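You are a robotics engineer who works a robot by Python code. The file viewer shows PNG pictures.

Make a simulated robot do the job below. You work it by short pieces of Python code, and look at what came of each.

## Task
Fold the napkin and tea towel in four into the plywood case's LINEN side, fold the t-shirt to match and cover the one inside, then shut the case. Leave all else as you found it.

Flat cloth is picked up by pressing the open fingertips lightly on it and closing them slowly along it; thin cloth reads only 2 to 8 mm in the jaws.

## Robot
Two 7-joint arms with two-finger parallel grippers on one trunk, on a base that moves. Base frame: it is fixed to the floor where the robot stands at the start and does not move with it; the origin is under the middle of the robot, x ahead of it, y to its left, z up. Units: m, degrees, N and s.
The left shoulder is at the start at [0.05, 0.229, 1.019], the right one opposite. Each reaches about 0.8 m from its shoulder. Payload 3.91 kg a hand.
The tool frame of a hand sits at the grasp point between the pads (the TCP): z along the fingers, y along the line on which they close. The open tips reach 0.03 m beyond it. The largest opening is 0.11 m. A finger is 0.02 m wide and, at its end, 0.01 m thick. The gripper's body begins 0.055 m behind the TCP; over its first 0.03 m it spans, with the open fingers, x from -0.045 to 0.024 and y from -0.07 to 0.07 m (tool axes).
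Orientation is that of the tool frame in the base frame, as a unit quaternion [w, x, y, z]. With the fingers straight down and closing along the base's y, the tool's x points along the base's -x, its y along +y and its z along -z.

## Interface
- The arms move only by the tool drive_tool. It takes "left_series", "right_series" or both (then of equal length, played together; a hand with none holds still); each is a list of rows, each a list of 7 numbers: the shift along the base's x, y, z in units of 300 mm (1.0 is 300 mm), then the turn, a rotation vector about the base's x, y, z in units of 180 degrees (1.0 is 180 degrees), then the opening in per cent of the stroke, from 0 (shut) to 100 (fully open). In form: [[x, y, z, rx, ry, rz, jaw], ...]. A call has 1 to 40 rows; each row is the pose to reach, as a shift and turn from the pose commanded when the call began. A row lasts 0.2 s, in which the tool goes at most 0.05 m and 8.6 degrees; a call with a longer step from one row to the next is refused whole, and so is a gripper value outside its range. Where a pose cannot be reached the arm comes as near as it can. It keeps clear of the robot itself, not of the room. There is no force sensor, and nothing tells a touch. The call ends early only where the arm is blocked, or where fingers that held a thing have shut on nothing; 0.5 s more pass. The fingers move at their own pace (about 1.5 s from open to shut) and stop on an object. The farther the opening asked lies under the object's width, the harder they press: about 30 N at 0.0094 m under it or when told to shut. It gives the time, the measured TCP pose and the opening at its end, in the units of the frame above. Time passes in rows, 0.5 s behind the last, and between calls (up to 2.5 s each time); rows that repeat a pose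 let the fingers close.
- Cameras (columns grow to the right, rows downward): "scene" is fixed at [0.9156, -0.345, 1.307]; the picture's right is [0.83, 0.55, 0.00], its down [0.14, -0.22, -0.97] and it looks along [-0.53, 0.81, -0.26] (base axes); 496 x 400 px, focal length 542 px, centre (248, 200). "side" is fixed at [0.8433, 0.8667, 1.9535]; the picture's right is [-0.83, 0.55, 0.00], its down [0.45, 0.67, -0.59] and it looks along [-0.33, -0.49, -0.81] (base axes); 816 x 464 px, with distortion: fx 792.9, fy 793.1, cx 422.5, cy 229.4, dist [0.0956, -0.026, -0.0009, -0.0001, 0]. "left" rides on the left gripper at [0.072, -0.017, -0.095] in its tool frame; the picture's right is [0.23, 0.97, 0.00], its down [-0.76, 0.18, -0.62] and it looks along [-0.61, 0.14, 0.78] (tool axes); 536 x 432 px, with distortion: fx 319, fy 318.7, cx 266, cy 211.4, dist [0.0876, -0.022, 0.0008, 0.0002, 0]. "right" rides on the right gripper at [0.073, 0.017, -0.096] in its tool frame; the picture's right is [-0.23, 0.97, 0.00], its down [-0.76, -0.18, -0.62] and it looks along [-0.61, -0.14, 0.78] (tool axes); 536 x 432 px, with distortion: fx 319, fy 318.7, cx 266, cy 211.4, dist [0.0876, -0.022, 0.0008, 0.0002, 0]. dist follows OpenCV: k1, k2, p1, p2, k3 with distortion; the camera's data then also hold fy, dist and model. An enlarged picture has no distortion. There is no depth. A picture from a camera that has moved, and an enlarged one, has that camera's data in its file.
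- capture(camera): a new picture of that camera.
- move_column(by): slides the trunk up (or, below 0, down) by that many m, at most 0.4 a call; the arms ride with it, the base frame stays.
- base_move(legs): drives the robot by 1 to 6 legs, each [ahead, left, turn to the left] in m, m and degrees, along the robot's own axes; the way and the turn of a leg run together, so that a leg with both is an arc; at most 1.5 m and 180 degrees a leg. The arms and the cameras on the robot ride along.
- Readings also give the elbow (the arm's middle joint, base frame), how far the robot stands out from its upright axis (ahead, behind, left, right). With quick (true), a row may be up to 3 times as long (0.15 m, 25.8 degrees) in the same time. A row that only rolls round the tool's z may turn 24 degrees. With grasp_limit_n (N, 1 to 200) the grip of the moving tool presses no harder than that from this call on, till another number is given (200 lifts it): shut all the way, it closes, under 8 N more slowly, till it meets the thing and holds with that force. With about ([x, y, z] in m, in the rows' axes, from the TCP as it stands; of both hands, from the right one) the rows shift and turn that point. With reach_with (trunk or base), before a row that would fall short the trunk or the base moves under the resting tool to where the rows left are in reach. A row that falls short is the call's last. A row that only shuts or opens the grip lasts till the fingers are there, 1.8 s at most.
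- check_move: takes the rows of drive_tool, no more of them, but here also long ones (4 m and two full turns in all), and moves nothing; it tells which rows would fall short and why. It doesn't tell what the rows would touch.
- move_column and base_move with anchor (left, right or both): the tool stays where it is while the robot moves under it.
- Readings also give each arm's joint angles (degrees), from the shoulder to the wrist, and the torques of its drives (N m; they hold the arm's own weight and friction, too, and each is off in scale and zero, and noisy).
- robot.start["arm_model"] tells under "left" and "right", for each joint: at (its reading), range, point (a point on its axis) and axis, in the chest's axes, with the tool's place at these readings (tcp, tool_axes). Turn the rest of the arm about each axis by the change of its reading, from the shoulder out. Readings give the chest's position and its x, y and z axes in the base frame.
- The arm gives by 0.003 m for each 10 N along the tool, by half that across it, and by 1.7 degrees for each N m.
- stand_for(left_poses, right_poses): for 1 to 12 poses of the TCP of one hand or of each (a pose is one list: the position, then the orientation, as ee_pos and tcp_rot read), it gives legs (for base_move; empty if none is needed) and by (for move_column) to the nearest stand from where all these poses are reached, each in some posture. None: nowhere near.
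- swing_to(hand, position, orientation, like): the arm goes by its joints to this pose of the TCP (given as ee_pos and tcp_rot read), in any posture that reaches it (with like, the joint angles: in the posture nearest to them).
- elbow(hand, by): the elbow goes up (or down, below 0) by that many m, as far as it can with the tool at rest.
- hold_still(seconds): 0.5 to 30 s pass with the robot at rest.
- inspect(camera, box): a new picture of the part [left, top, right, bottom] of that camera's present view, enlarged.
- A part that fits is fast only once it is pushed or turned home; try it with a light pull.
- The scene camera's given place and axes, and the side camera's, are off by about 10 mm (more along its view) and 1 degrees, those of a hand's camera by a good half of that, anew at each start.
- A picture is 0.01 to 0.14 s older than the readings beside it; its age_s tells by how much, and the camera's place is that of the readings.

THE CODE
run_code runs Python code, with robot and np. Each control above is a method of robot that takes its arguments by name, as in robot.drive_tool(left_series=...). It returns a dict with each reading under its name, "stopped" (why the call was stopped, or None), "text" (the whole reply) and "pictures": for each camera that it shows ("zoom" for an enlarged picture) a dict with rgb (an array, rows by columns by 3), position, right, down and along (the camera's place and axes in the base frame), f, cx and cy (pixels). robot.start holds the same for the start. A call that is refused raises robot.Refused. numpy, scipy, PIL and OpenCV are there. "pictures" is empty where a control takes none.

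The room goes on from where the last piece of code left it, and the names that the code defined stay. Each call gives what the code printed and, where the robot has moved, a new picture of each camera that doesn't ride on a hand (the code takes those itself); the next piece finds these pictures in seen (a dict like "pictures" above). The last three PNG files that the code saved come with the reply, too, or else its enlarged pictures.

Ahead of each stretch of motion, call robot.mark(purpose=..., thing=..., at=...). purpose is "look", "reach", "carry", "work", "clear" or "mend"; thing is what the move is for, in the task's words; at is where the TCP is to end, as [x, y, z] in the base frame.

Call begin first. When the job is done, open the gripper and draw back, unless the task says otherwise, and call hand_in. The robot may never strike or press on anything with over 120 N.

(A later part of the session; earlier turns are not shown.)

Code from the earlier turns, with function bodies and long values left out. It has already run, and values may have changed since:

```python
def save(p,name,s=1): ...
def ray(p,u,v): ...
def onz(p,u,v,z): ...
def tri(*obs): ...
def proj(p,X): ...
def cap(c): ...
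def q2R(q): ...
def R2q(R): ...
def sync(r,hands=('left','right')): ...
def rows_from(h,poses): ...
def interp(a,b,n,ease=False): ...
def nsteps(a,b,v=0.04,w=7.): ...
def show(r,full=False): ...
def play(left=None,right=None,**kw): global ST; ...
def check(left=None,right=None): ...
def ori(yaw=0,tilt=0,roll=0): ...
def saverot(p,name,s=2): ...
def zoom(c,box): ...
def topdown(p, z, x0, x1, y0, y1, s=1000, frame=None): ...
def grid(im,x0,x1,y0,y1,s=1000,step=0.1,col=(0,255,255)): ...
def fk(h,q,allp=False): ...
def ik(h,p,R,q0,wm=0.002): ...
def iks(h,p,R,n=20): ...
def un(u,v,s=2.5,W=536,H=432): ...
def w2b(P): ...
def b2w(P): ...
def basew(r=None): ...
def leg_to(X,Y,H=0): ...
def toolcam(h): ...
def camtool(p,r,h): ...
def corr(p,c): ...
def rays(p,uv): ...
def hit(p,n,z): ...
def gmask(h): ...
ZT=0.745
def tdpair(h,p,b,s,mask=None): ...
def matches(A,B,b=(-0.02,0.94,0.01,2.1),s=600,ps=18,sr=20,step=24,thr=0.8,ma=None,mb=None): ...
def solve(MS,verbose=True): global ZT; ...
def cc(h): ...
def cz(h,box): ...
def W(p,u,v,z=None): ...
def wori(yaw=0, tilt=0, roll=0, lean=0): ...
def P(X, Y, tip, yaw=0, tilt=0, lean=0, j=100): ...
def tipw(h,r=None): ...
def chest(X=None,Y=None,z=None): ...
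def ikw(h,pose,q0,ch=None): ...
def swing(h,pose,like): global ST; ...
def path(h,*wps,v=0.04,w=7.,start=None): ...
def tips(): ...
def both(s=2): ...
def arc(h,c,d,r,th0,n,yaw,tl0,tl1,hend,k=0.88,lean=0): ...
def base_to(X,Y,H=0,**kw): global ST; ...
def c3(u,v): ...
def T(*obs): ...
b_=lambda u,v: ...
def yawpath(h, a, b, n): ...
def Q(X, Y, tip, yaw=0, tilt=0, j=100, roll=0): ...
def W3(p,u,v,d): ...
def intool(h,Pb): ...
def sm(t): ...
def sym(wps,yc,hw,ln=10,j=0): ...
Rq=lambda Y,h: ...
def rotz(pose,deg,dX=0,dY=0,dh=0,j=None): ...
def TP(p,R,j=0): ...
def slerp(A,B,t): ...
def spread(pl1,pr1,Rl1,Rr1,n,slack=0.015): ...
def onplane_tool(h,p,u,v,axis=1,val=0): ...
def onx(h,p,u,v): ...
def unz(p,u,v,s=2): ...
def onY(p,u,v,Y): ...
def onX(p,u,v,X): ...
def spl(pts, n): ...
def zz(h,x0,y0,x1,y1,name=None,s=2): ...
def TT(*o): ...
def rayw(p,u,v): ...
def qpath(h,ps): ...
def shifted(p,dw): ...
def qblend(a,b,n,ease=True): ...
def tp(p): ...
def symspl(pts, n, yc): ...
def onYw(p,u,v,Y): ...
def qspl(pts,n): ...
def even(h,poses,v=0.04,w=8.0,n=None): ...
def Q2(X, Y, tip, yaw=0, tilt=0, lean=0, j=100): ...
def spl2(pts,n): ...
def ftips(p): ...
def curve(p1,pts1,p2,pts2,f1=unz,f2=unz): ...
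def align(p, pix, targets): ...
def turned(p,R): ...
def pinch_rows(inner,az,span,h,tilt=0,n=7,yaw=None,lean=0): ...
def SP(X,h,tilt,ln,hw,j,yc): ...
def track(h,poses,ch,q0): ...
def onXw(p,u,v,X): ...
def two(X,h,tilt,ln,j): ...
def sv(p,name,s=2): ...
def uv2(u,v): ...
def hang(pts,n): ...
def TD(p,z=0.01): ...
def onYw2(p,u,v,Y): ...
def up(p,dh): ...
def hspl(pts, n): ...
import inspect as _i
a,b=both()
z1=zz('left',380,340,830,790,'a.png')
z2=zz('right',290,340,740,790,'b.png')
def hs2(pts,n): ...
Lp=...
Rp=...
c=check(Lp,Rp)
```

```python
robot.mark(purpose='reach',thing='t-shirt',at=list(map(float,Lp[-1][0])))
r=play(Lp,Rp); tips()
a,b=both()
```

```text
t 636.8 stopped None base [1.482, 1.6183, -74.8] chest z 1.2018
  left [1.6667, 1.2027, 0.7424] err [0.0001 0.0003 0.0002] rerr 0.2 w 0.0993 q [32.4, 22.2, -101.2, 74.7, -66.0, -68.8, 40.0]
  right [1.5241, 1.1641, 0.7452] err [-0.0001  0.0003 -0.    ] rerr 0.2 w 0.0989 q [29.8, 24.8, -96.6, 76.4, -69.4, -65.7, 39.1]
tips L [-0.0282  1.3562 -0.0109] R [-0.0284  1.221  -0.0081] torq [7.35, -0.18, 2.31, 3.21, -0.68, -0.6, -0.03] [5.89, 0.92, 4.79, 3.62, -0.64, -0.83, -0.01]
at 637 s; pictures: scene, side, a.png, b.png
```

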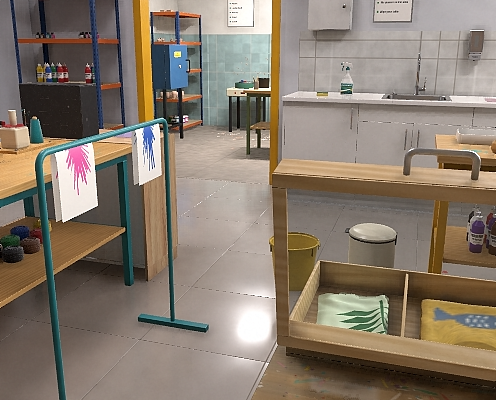

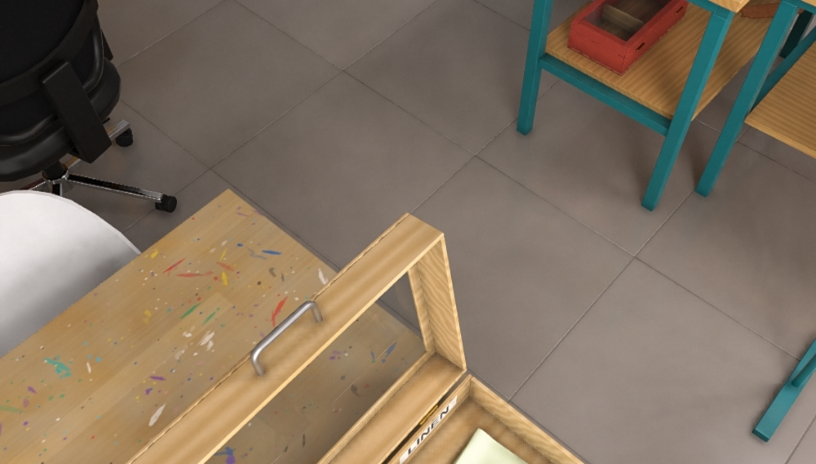

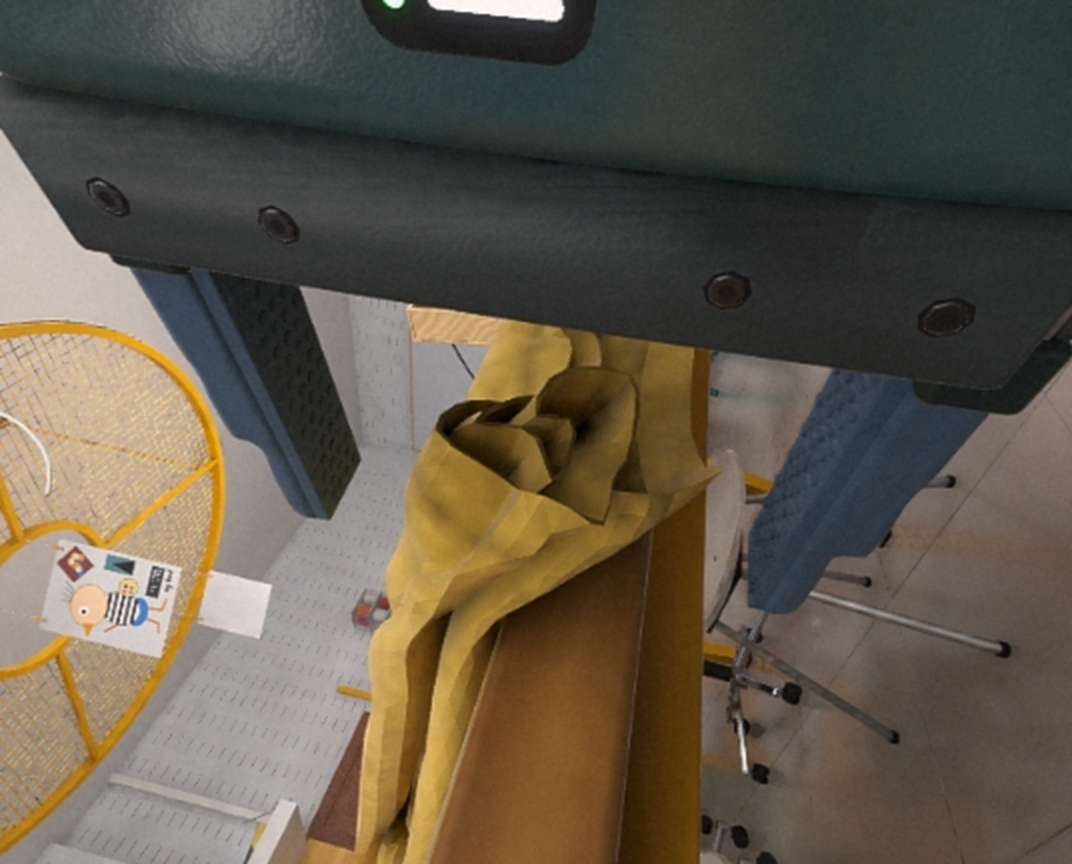

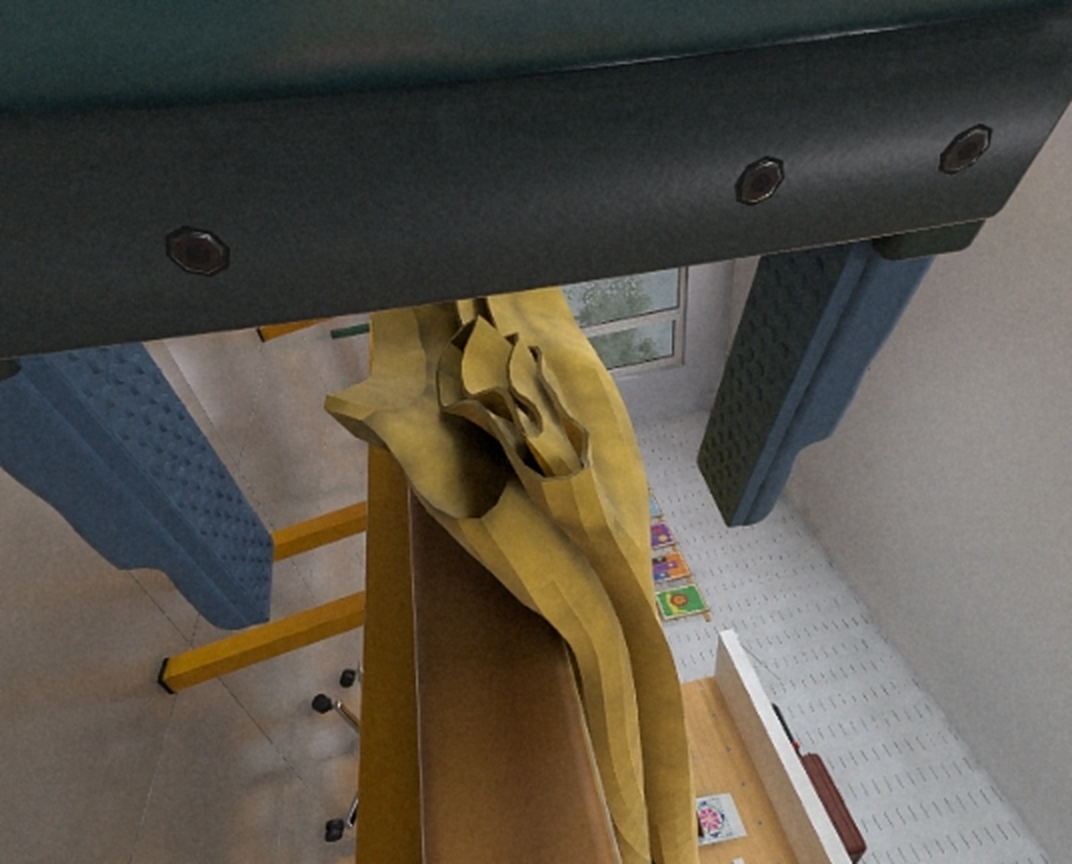

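```python
A2,B2=a,b
# left cam features
for nm,p,q in [('L outer loop',(610,720),(603,522)),('L neck',(760,635),(720,468)),('L hump',(405,550),(437,428)),('L inner',(550,652),(553,478)),('L flap bottom',(650,470),(632,378)),('L shoulder',(700,675),(672,495))]:
    print(nm,TT((z1,*p),(A2,*q)))
for nm,p,q in [('R outer loop',(440,718),(548,478)),('R neck',(190,550),(326,397)),('R shoulder',(360,778),(478,517)),('R flap corner',(403,352),(478,316)),('R top kink',(508,368),(540,350))]:
    print(nm,TT((z2,*p),(B2,*q)))
# table edge
print('edge L',[W(A2,*unz(A2,*p)) for p in [(500,625),(430,860)]], 'edge R',[W(B2,*unz(B2,*p)) for p in [(565,640),(620,860)]])
```

```text
L outer loop (array([-0.0514,  1.3717, -0.0258]), np.float64(0.0))
L neck (array([-0.0554,  1.351 , -0.0482]), np.float64(0.0005))
L hump (array([-0.0587,  1.3628,  0.0119]), np.float64(0.0007))
L inner (array([-0.0556,  1.3672, -0.0139]), np.float64(0.0002))
L flap bottom (array([-0.0601,  1.331 , -0.0257]), np.float64(0.0005))
L shoulder (array([-0.0532,  1.3605, -0.0389]), np.float64(0.0005))
R outer loop (array([-0.0592,  1.2006,  0.0017]), np.float64(0.0004))
R neck (array([-0.0558,  1.2462, -0.0394]), np.float64(0.0002))
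R shoulder (array([-0.0554,  1.199 , -0.0115]), np.float64(0.0003))
R flap corner (array([-0.0531,  1.2737, -0.0015]), np.float64(0.0003))
R top kink (array([-0.0393,  1.2736,  0.0132]), np.float64(0.0008))
edge L [array([0.0651, 1.3255, 0.7512]), array([0.0787, 1.3981, 0.7512])] edge R [array([-0.0114,  1.1997,  0.7512]), array([0.0083, 1.1644, 0.7512])]
at 637 s; pictures: none, as the robot has not moved
```

```python
robot.mark(purpose='reach',thing='t-shirt',at=list(map(float,P(-0.03,1.356,0.001,-90,88,-12)[0])))
js=[78,66,54,42,30,20,10,0,0]
fs=[0.1,0.22,0.36,0.5,0.65,0.78,0.9,1,1]
Lc=[P(-0.028-0.003*f,1.356,-0.011+0.011*f,-90,86+3*f,-12,j) for f,j in zip(fs,js)]
Rc=[P(-0.028-0.003*f,1.221,-0.008+0.012*f,90,86+3*f,12,j) for f,j in zip(fs,js)]
print(check(Lc,Rc)['text'][:200])
r=play(Lc,Rc); tips()
a,b=both()
```

```text
every row is in reach
every row is in reach
t 638.8 stopped None base [1.482, 1.6183, -74.8] chest z 1.2026
  left [1.6657, 1.2056, 0.7517] err [-0.0001  0.0002  0.    ] rerr 0.1 w 0.0083 q [32.1, 22.1, -101.4, 74.8, -68.6, -71.1, 39.9]
  right [1.5234, 1.167, 0.7567] err [-0.      0.0003  0.001 ] rerr 0.4 w 0.0071 q [30.3, 25.0, -97.8, 77.3, -71.0, -68.6, 39.3]
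tips L [-0.0312  1.356   0.    ] R [-0.0313  1.2211  0.0049] torq [7.94, -0.21, 2.28, 2.91, -0.69, -0.59, 0.06] [5.52, 0.75, 4.48, 3.2, -0.62, -0.6, 0.0]
at 639 s; pictures: scene, side, a.png, b.png
```

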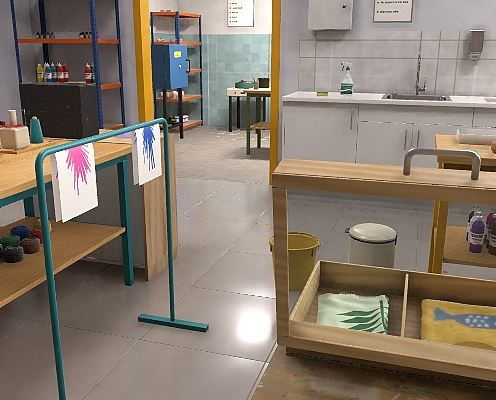

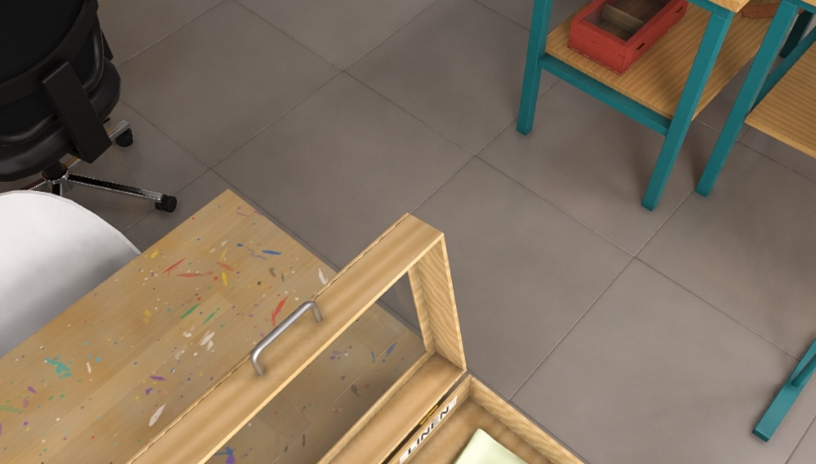

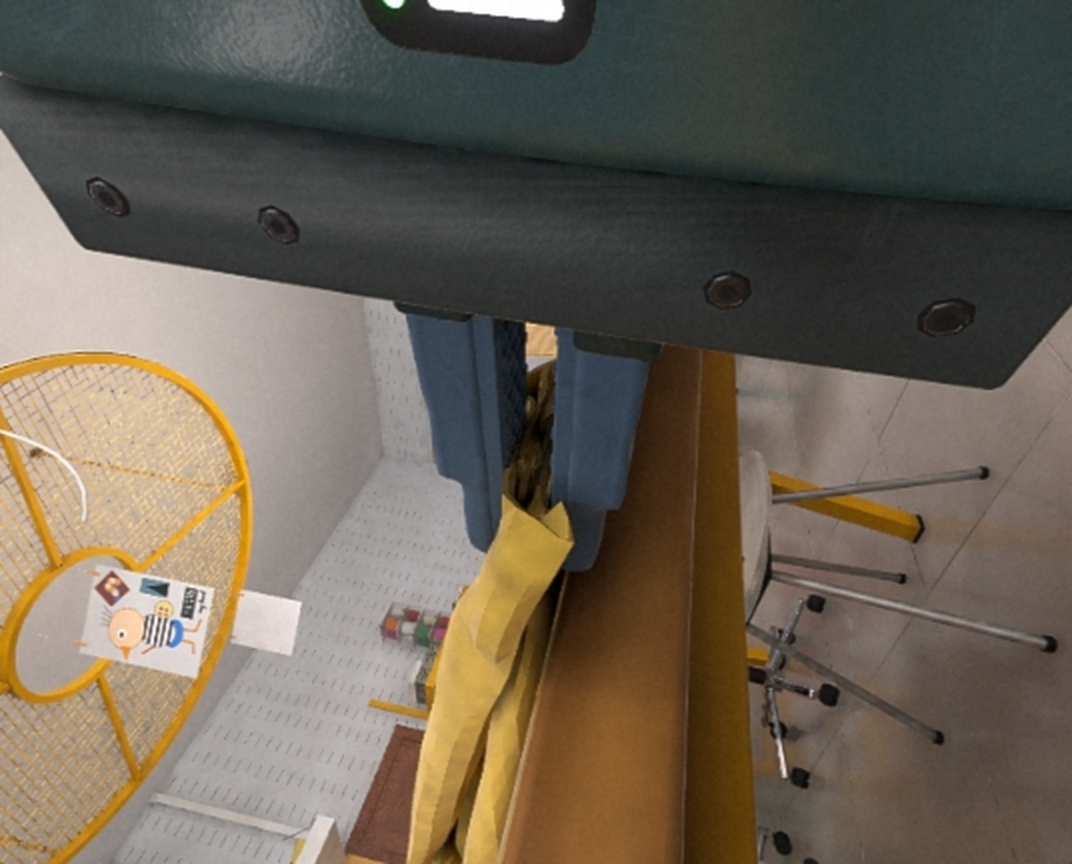

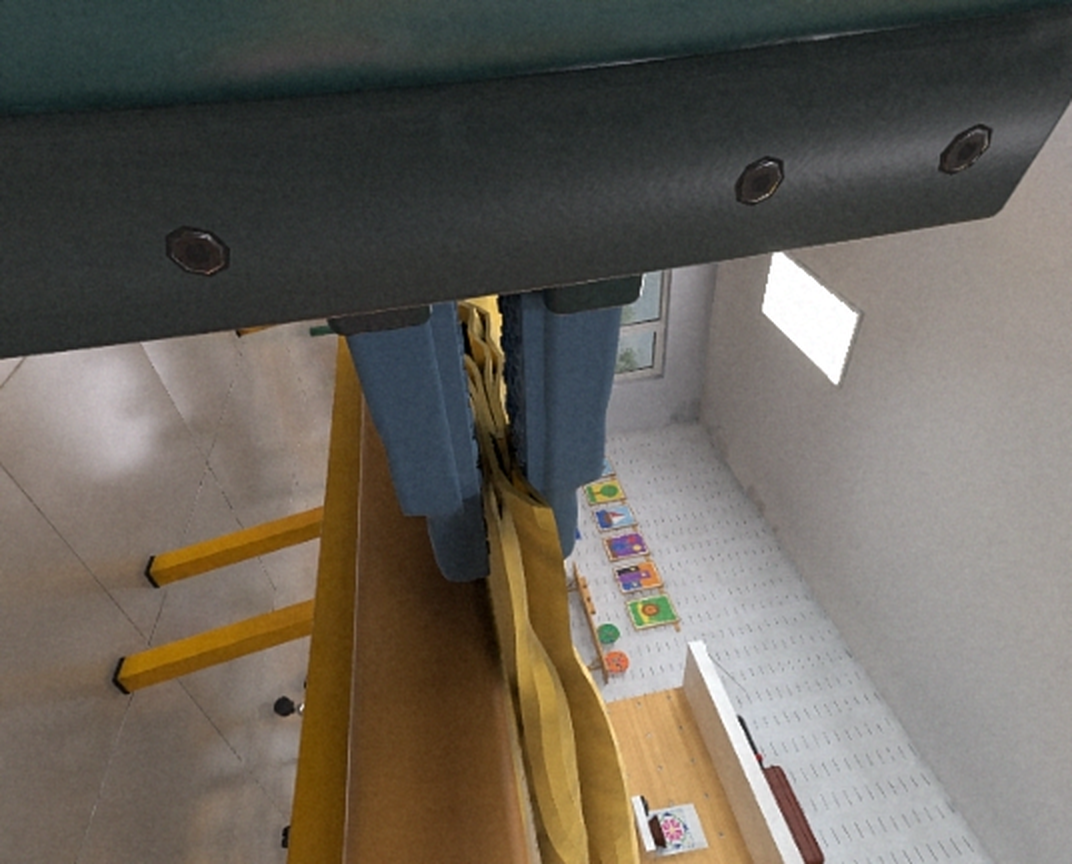

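```python
HW=0.0675
def hang(pts,n):
    L=spl([(X,yc+HW,h-0.0038,-90,t,-12,j) for X,yc,h,t,j in pts],n); R=spl([(X,yc-HW,h,90,t,12,j) for X,yc,h,t,j in pts],n)
    return L,R
yc=1.2885
L,R=hang([(-0.031,yc,0.004,89,0),(-0.029,yc,0.05,68,0),(-0.032,yc,0.12,41,0),(-0.055,yc,0.2,19,0),(-0.105,yc,0.265,8,0),(-0.18,yc+0.004,0.29,3,0)],18)
print(check(L,R)['text'][:400])
robot.mark(purpose='carry',thing='t-shirt',at=list(map(float,L[-1][0])))
r=play(L,R); tips()
a,b=both()
```

```text
every row is in reach
every row is in reach
t 642.9 stopped None base [1.482, 1.6183, -74.8] chest z 1.2018
  left [1.6374, 1.3239, 1.0672] err [-0.0004  0.0005  0.0005] rerr 0.4 w 0.0078 q [77.7, 35.7, -66.2, 130.3, 89.0, -97.1, 2.0]
  right [1.4951, 1.2851, 1.0713] err [-0.0004  0.0004  0.0008] rerr 0.3 w 0.0071 q [77.5, 36.3, -64.9, 130.4, 89.8, -98.1, 1.2]
tips L [-0.1804  1.3596  0.2868] R [-0.1803  1.2247  0.2908] torq [9.3, -0.45, 3.79, -0.97, 0.03, -0.05, -0.02] [7.16, -0.05, 7.58, -0.88, 0.07, 0.07, 0.01]
at 643 s; pictures: scene, side, a.png, b.png
```

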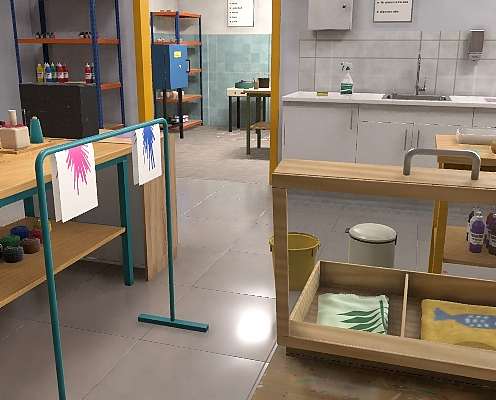

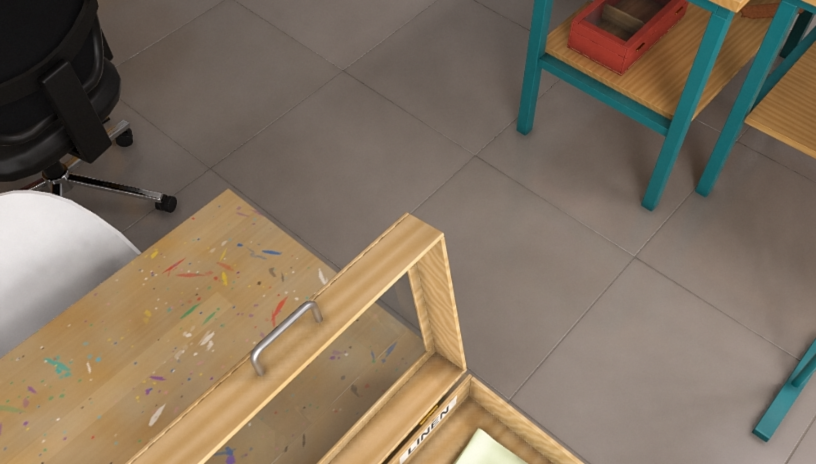

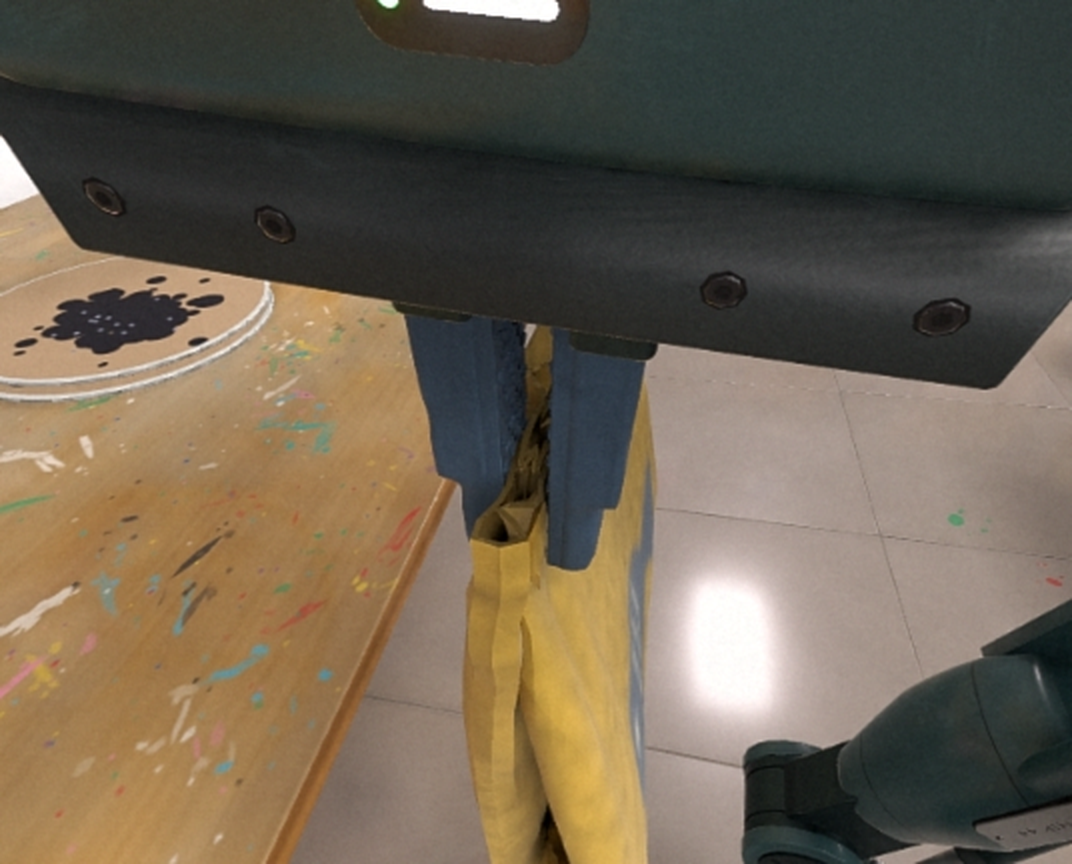

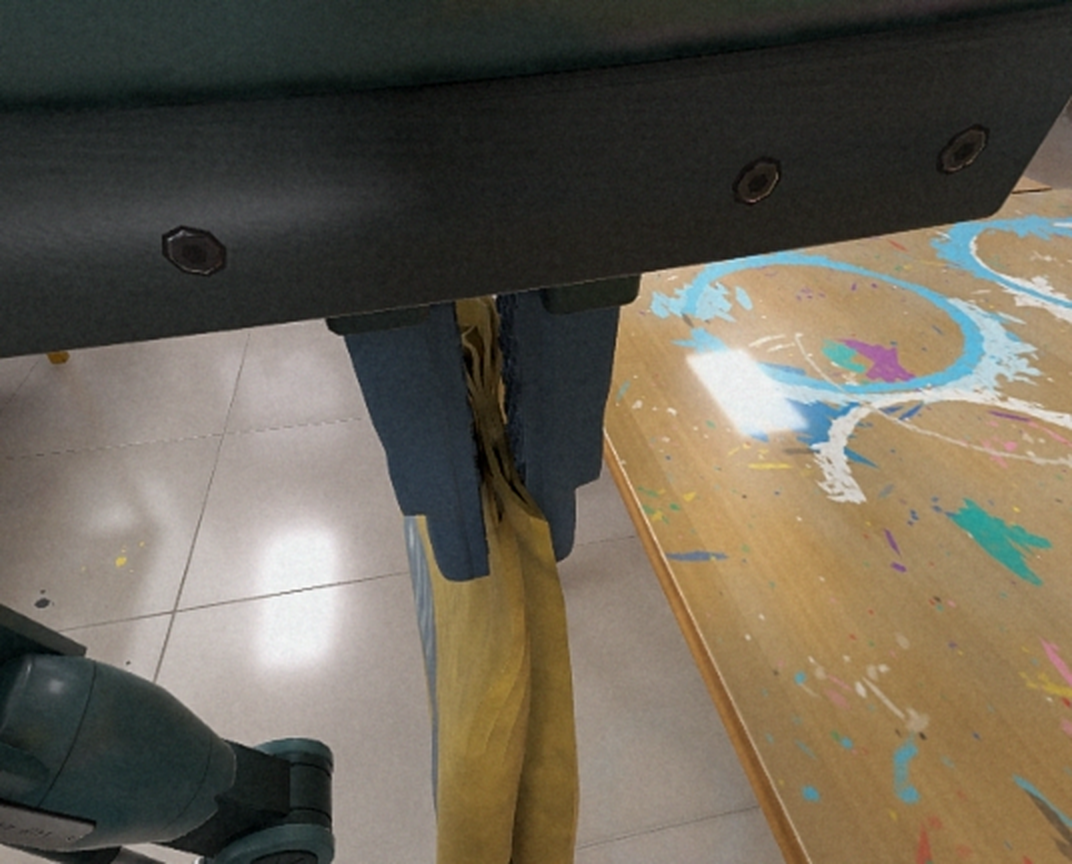

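```python
robot.mark(purpose='carry',thing='t-shirt',at=list(map(float,P(0.022,0.447,0.287,-90,3,-12)[0])))
r=base_to(-0.305,0.38,0); tips()
a,b=both()
```

```text
base [-0.3116  0.3966  0.4   ] None []
tips L [0.0178 0.464  0.2864] R [0.0183 0.3293 0.2904] torq [9.49, 0.38, 3.64, -0.52, -0.06, 0.02, 0.05] [7.44, 0.32, 7.39, -0.57, -0.03, 0.03, 0.09]
at 651 s; pictures: scene, side, a.png, b.png
```

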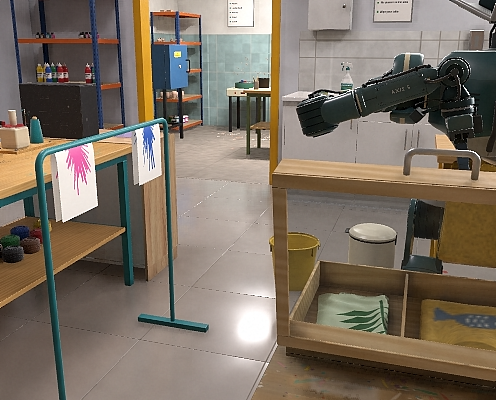

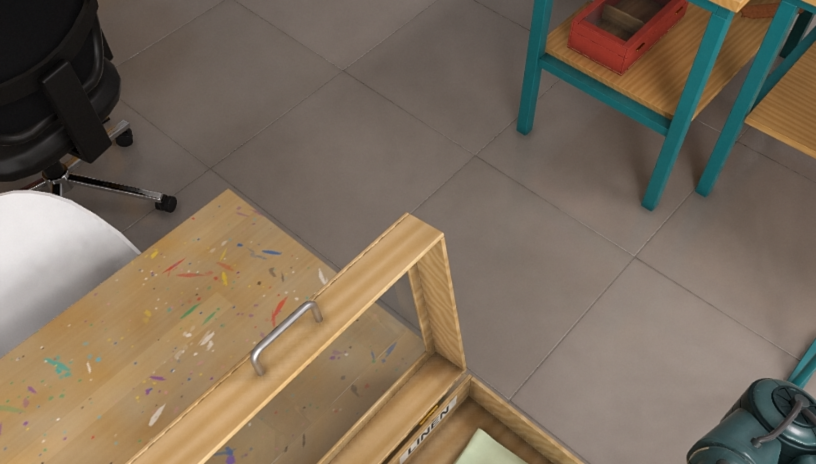

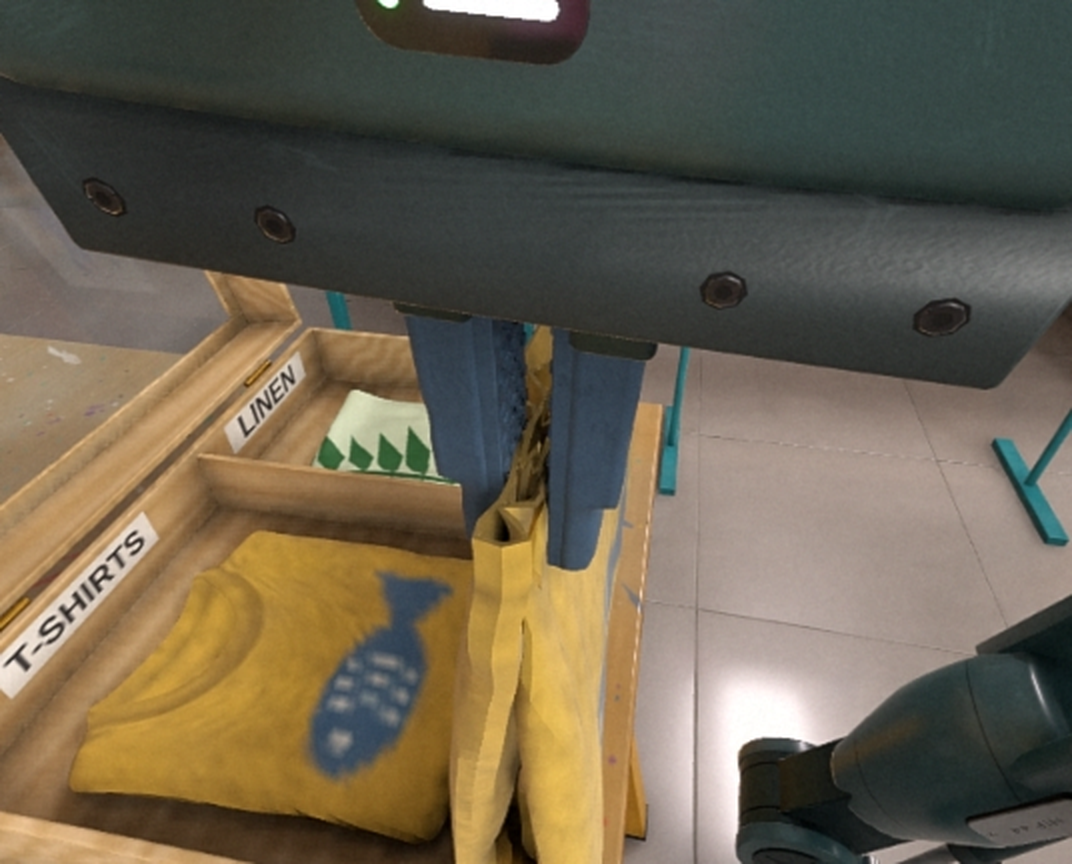

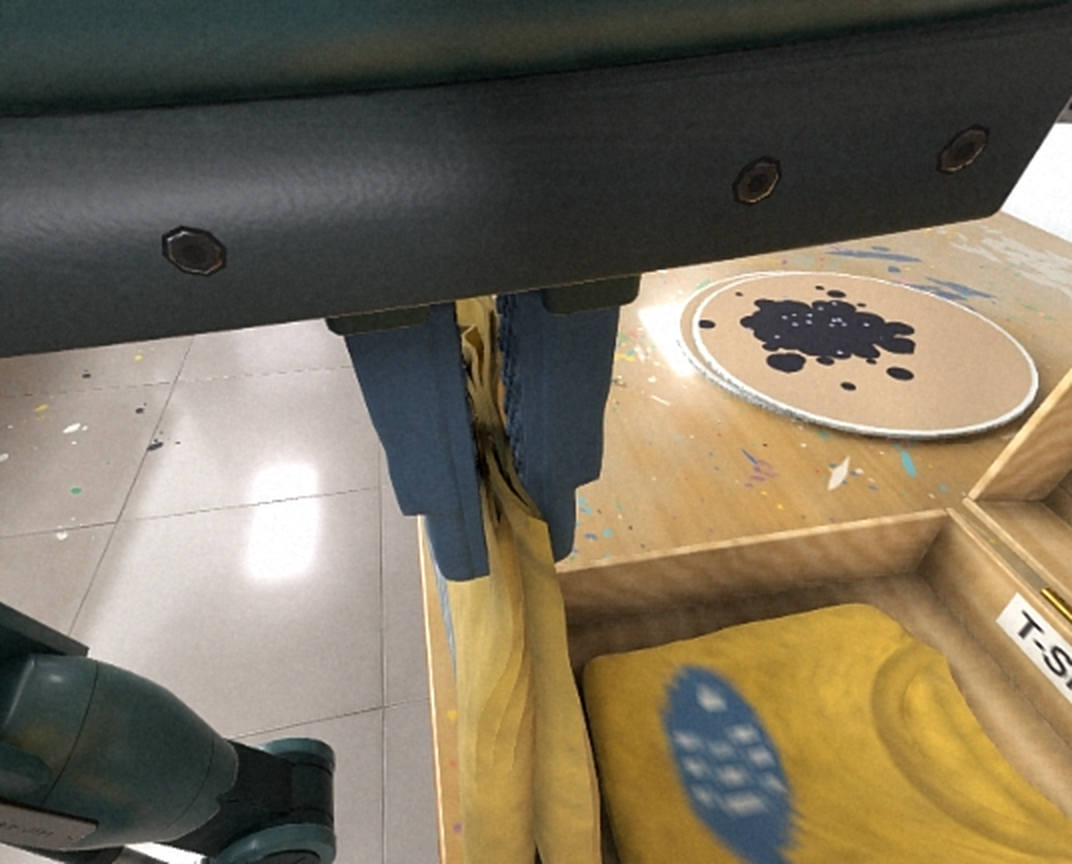

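```python
A3,B3=a,b
zs=zoom('scene',[376,120,496,280]); sv(zs,'c.png'); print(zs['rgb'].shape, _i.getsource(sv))
print('sample from left cam',[np.round(W(a,*unz(a,*p),ZT+0.02)[:2],3) for p in [(72,790),(437,840),(255,533),(470,562),(90,712),(197,573)]])
print('sample from right cam',[np.round(W(b,*unz(b,*p),ZT+0.02)[:2],3) for p in [(590,660),(865,605),(945,655),(600,820)]])
print('rim L',[np.round(W(a,*unz(a,*p),ZT+0.065)[:2],3) for p in [(200,456),(460,487),(0,815),(270,864)]])
print('rim R',[np.round(W(b,*unz(b,*p),ZT+0.065)[:2],3) for p in [(948,513),(560,572)]])
print(TT((a,72,790),(b,865,605)),TT((a,437,840),(b,590,660)),TT((a,90,712),(b,945,655)),TT((a,340,740),(b,712,697)))
```

```text
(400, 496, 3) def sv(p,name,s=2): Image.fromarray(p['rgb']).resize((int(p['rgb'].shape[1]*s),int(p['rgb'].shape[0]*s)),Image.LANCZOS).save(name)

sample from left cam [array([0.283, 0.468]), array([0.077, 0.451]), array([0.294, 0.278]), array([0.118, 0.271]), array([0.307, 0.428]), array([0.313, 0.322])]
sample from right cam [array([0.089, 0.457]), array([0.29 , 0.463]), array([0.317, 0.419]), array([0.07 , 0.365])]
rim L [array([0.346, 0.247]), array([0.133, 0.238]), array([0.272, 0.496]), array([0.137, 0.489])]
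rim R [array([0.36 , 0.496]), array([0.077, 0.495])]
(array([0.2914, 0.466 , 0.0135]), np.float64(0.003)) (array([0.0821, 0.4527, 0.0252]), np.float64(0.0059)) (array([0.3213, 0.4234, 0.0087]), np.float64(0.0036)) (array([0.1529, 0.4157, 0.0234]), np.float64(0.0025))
at 651 s; pictures: c.png
```

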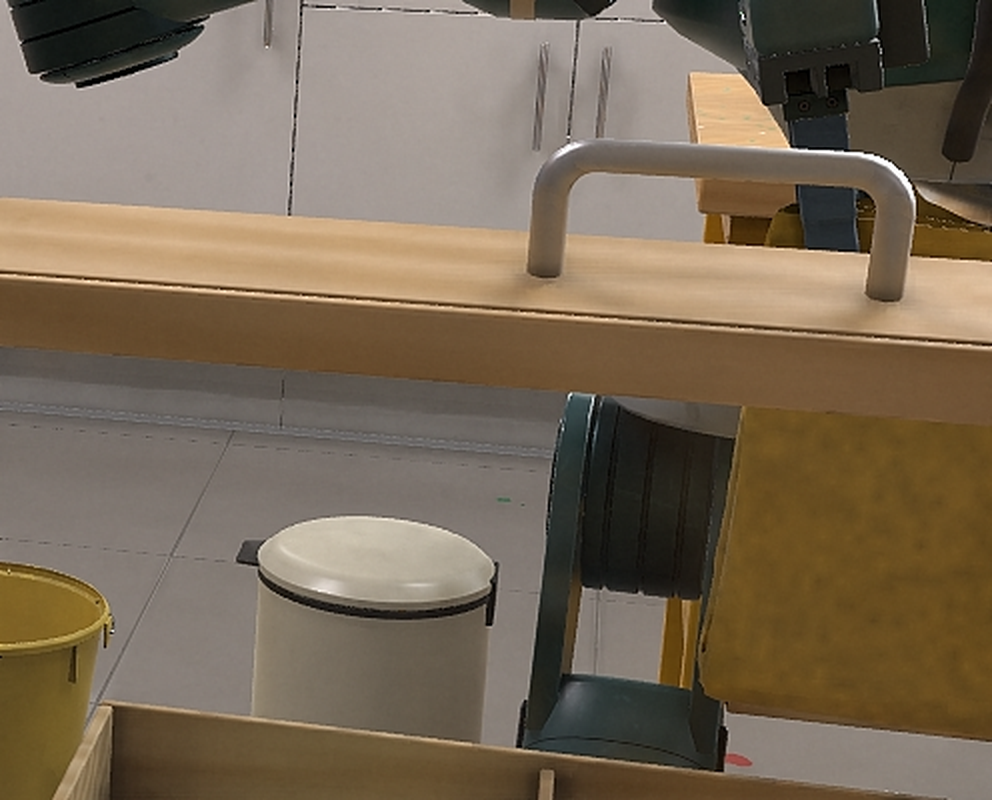

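```python
for nm,p,X in [('finger',(828,220),0.032),('top edge',(900,226),0.02),('top corner',(772,225),0.02),('side mid',(742,410),0.025),('side low',(700,670),0.025),('bottom R',(715,700),0.025),('bottom mid',(990,738),0.025),('rim corner',(110,708),0.052),('rim',(545,754),0.052),('divider',(545,772),0.054),('rim',(900,793),0.052)]:
    print(nm,onXw(zs,*uv2(*p),X)-[0,0,ZT])
```

```text
finger [ 0.032   0.3099 -0.4191]
top edge [ 0.02    0.3392 -0.4221]
top corner [ 0.02    0.2886 -0.4249]
side mid [ 0.025   0.2837 -0.5061]
side low [ 0.025   0.2768 -0.6271]
bottom R [ 0.025   0.2843 -0.6405]
bottom mid [ 0.025   0.3979 -0.6442]
rim corner [ 0.052   0.0169 -0.6674]
rim [ 0.052  0.214 -0.665]
divider [ 0.054   0.2147 -0.6728]
rim [ 0.052   0.3617 -0.6639]
at 651 s; pictures: none, as the robot has not moved
```

```python
yc=0.365
La,Ra=hang([(0.018,0.3966,0.29,3,0),(0.052,0.376,0.284,1,0),(0.078,yc,0.264,0,0),(0.088,yc,0.234,-3,0),(0.106,yc,0.213,-7,0)],11)
Lb,Rb=hang([(0.106,yc,0.213,-7,0),(0.15,yc,0.181,-13,0),(0.19,yc,0.146,-14,0),(0.23,yc,0.10,-11,0),(0.257,yc,0.064,-6,0),(0.268,yc,0.048,-4,0)],14)
c=check(La+Lb,Ra+Rb); print(c['text'][:900])
robot.mark(purpose='carry',thing='t-shirt',at=list(map(float,Lb[-1][0])))
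r=play(La,Ra); tips()
a,b=both()
zs=zoom('scene',[376,230,496,350]); sv(zs,'c.png')
```

```text
every row is in reach
every row is in reach
t 654.6 stopped None base [0.6678, 1.1947, -74.4] chest z 1.2018
  left [0.8192, 0.7989, 0.9904] err [ 0.0001 -0.0004  0.0009] rerr 0.2 w 0.0078 q [71.7, 26.4, -72.2, 100.8, 85.9, -92.9, -17.7]
  right [0.6764, 0.761, 0.9928] err [-0.0004  0.0004 -0.0005] rerr 0.2 w 0.0071 q [69.2, 37.5, -68.5, 106.3, 87.6, -94.4, -23.2]
tips L [0.1064 0.4325 0.2101] R [0.1056 0.2972 0.2125] torq [12.27, -0.91, 4.63, 0.87, 0.2, -0.16, 0.08] [8.97, 1.69, 8.81, 1.2, 0.19, 0.02, 0.09]
at 655 s; pictures: scene, side, a.png, b.png, c.png
```

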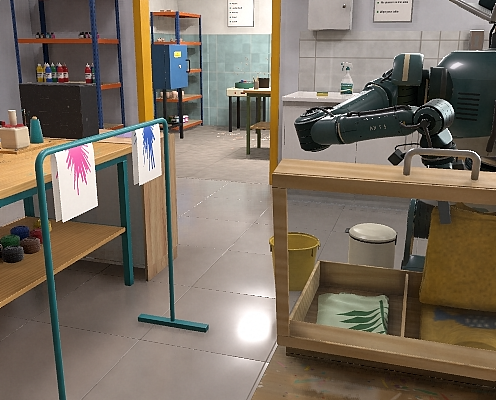

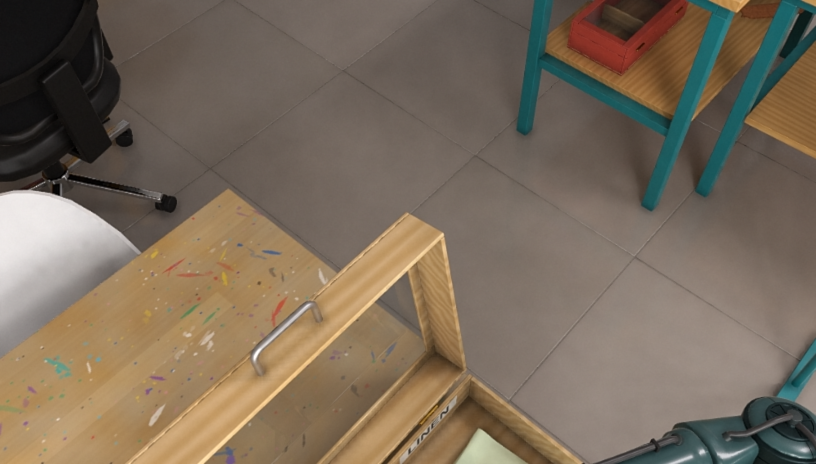

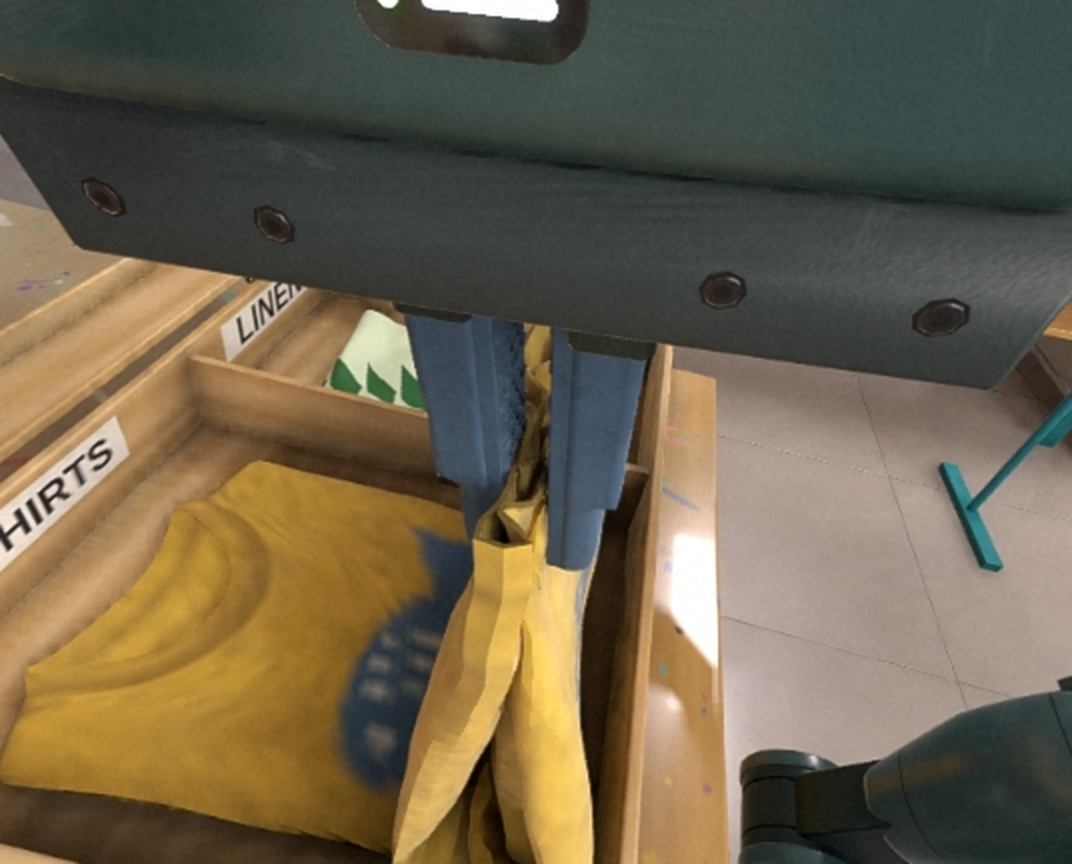

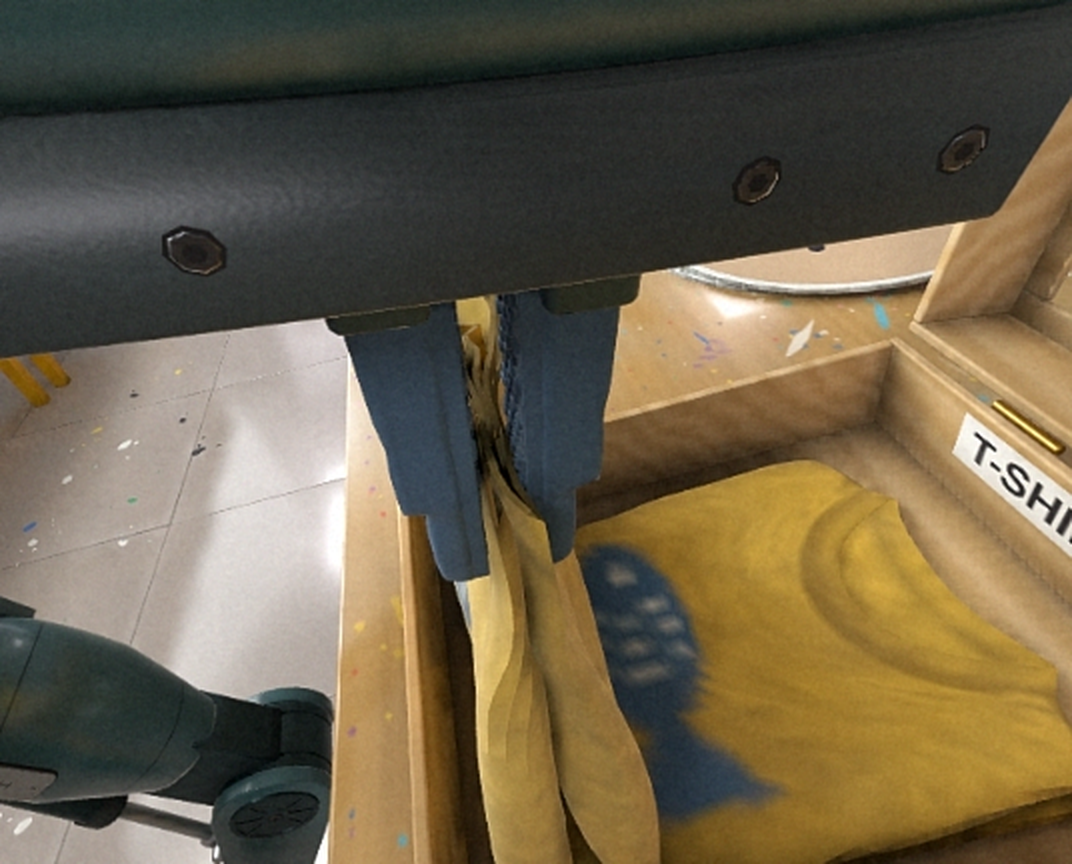

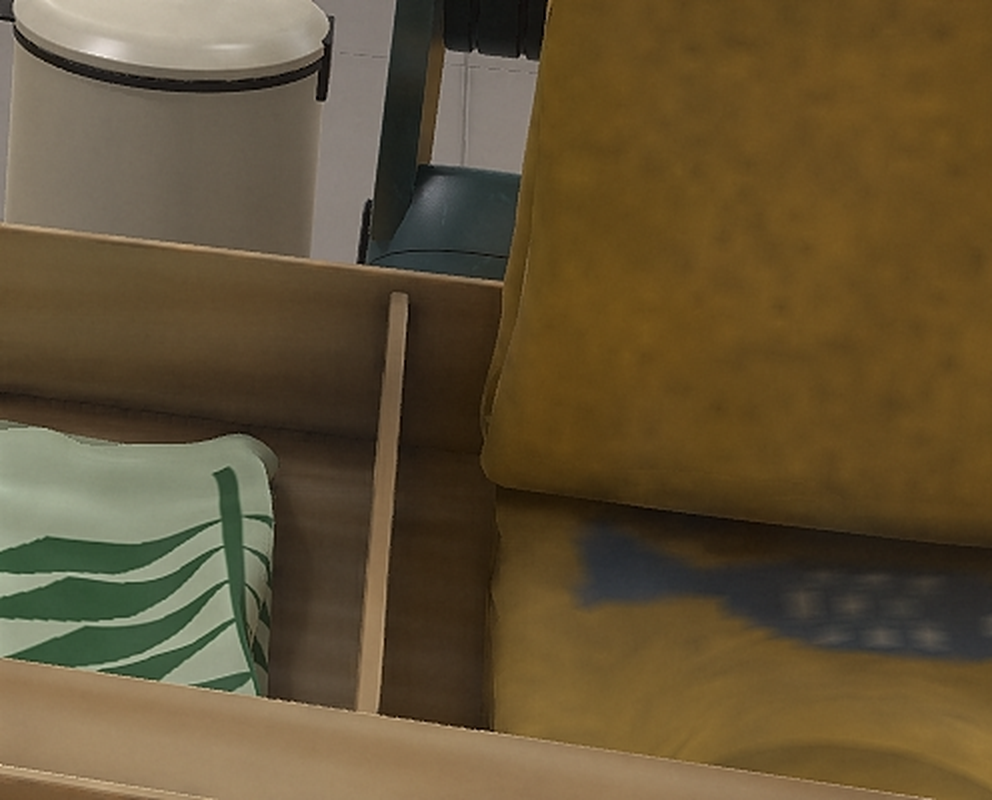

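```python
def onh(p,u,v,h):
    c,d=rayw(p,u,v); return np.round(c+d*(h-c[2])/d[2],4)
print('scene far-bottom',[onh(zs,*uv2(*p),0.025+0.021) for p in [(500,486),(750,517),(990,548)]])
print('fish',[onh(zs,*uv2(*p),0.025+0.021) for p in [(590,527),(585,603),(900,655),(850,560)]])
print('fish by left cam',[onh(a,*unz(a,*p),0.025) for p in [(418,530),(342,720),(378,740)]],'right',[onh(b,*unz(b,*p),0.025) for p in [(778,793),(620,575)]])
for p in [(590,860),(583,720),(395,860),(410,760)]: print('L',p,[onh(a,*unz(a,*p),h) for h in (0.03,0.06,0.1)])
for p in [(482,860),(478,740),(660,860),(655,790)]: print('R',p,[onh(b,*unz(b,*p),h) for h in (0.03,0.06,0.1)])
print('wall',[onh(a,*unz(a,*p),0.065) for p in [(622,860),(648,500)]],[onh(b,*unz(b,*p),0.065) for p in [(428,860),(410,520)]])
```

```text
scene far-bottom [array([0.123, 0.252, 0.046]), array([0.1214, 0.3266, 0.046 ]), array([0.1208, 0.3955, 0.046 ])]
fish [array([0.1443, 0.2791, 0.046 ]), array([0.1972, 0.2775, 0.046 ]), array([0.202 , 0.3638, 0.046 ]), array([0.1428, 0.3542, 0.046 ])]
fish by left cam [array([0.1804, 0.2974, 0.025 ]), array([0.1718, 0.4126, 0.025 ]), array([0.1529, 0.4163, 0.025 ])] right [array([0.1824, 0.2929, 0.025 ]), array([0.1553, 0.4148, 0.025 ])]
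L (590, 860) [array([0.0522, 0.4371, 0.03  ]), array([0.057 , 0.4472, 0.06  ]), array([0.0634, 0.4606, 0.1   ])]
L (583, 720) [array([0.0644, 0.3826, 0.03  ]), array([0.068 , 0.3982, 0.06  ]), array([0.0728, 0.4189, 0.1   ])]
L (395, 860) [array([0.1273, 0.4576, 0.03  ]), array([0.1245, 0.4656, 0.06  ]), array([0.1209, 0.4763, 0.1   ])]
L (410, 760) [array([0.1356, 0.4222, 0.03  ]), array([0.132 , 0.4338, 0.06  ]), array([0.1272, 0.4492, 0.1   ])]
R (482, 860) [array([0.0608, 0.2991, 0.03  ]), array([0.0661, 0.2886, 0.06  ]), array([0.0733, 0.2745, 0.1   ])]
R (478, 740) [array([0.0653, 0.3456, 0.03  ]), array([0.0702, 0.3302, 0.06  ]), array([0.0767, 0.3097, 0.1   ])]
R (660, 860) [array([0.1284, 0.2813, 0.03  ]), array([0.1267, 0.2726, 0.06  ]), array([0.1245, 0.261 , 0.1   ])]
R (655, 790) [array([0.1351, 0.3045, 0.03  ]), array([0.1327, 0.2934, 0.06  ]), array([0.1296, 0.2786, 0.1   ])]
wall [array([0.0464, 0.4456, 0.065 ]), array([0.0533, 0.2608, 0.065 ])] [array([0.0481, 0.2921, 0.065 ]), array([0.0496, 0.4605, 0.065 ])]
at 655 s; pictures: none, as the robot has not moved
```

```python
yc=0.366
La,Ra=hang([(0.106,0.365,0.213,-7,0),(0.09,yc,0.234,-4,0),(0.072,yc,0.241,-2,0),(0.062,yc,0.233,-1,0),(0.064,yc,0.22,-2,0),(0.08,yc,0.208,-5,0),(0.11,yc,0.192,-9,0),(0.145,yc,0.167,-13,0),(0.18,yc,0.136,-14,0)],20)
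c=check(La,Ra); print(c['text'][:300])
robot.mark(purpose='carry',thing='t-shirt',at=list(map(float,Lb[-1][0])))
r=play(La,Ra); tips()
a,b=both()
zs=zoom('scene',[376,230,496,350]); sv(zs,'c.png')
```

```text
every row is in reach
every row is in reach
t 659.4 stopped None base [0.6678, 1.1947, -74.4] chest z 1.2019
  left [0.8402, 0.7241, 0.9126] err [-0.0002 -0.0006  0.0008] rerr 0.2 w 0.0078 q [69.0, 16.2, -75.4, 69.0, 86.6, -90.2, -38.5]
  right [0.6981, 0.6859, 0.9154] err [ 0.     -0.0002 -0.0002] rerr 0.4 w 0.0071 q [67.4, 25.9, -72.7, 74.8, 87.0, -92.4, -42.1]
tips L [0.1805 0.4332 0.133 ] R [0.18   0.2983 0.1358] torq [13.89, -0.13, 3.87, 1.64, 0.12, -0.13, 0.1] [9.99, 1.13, 8.1, 2.11, 0.17, -0.05, 0.05]
at 660 s; pictures: scene, side, a.png, b.png, c.png
```

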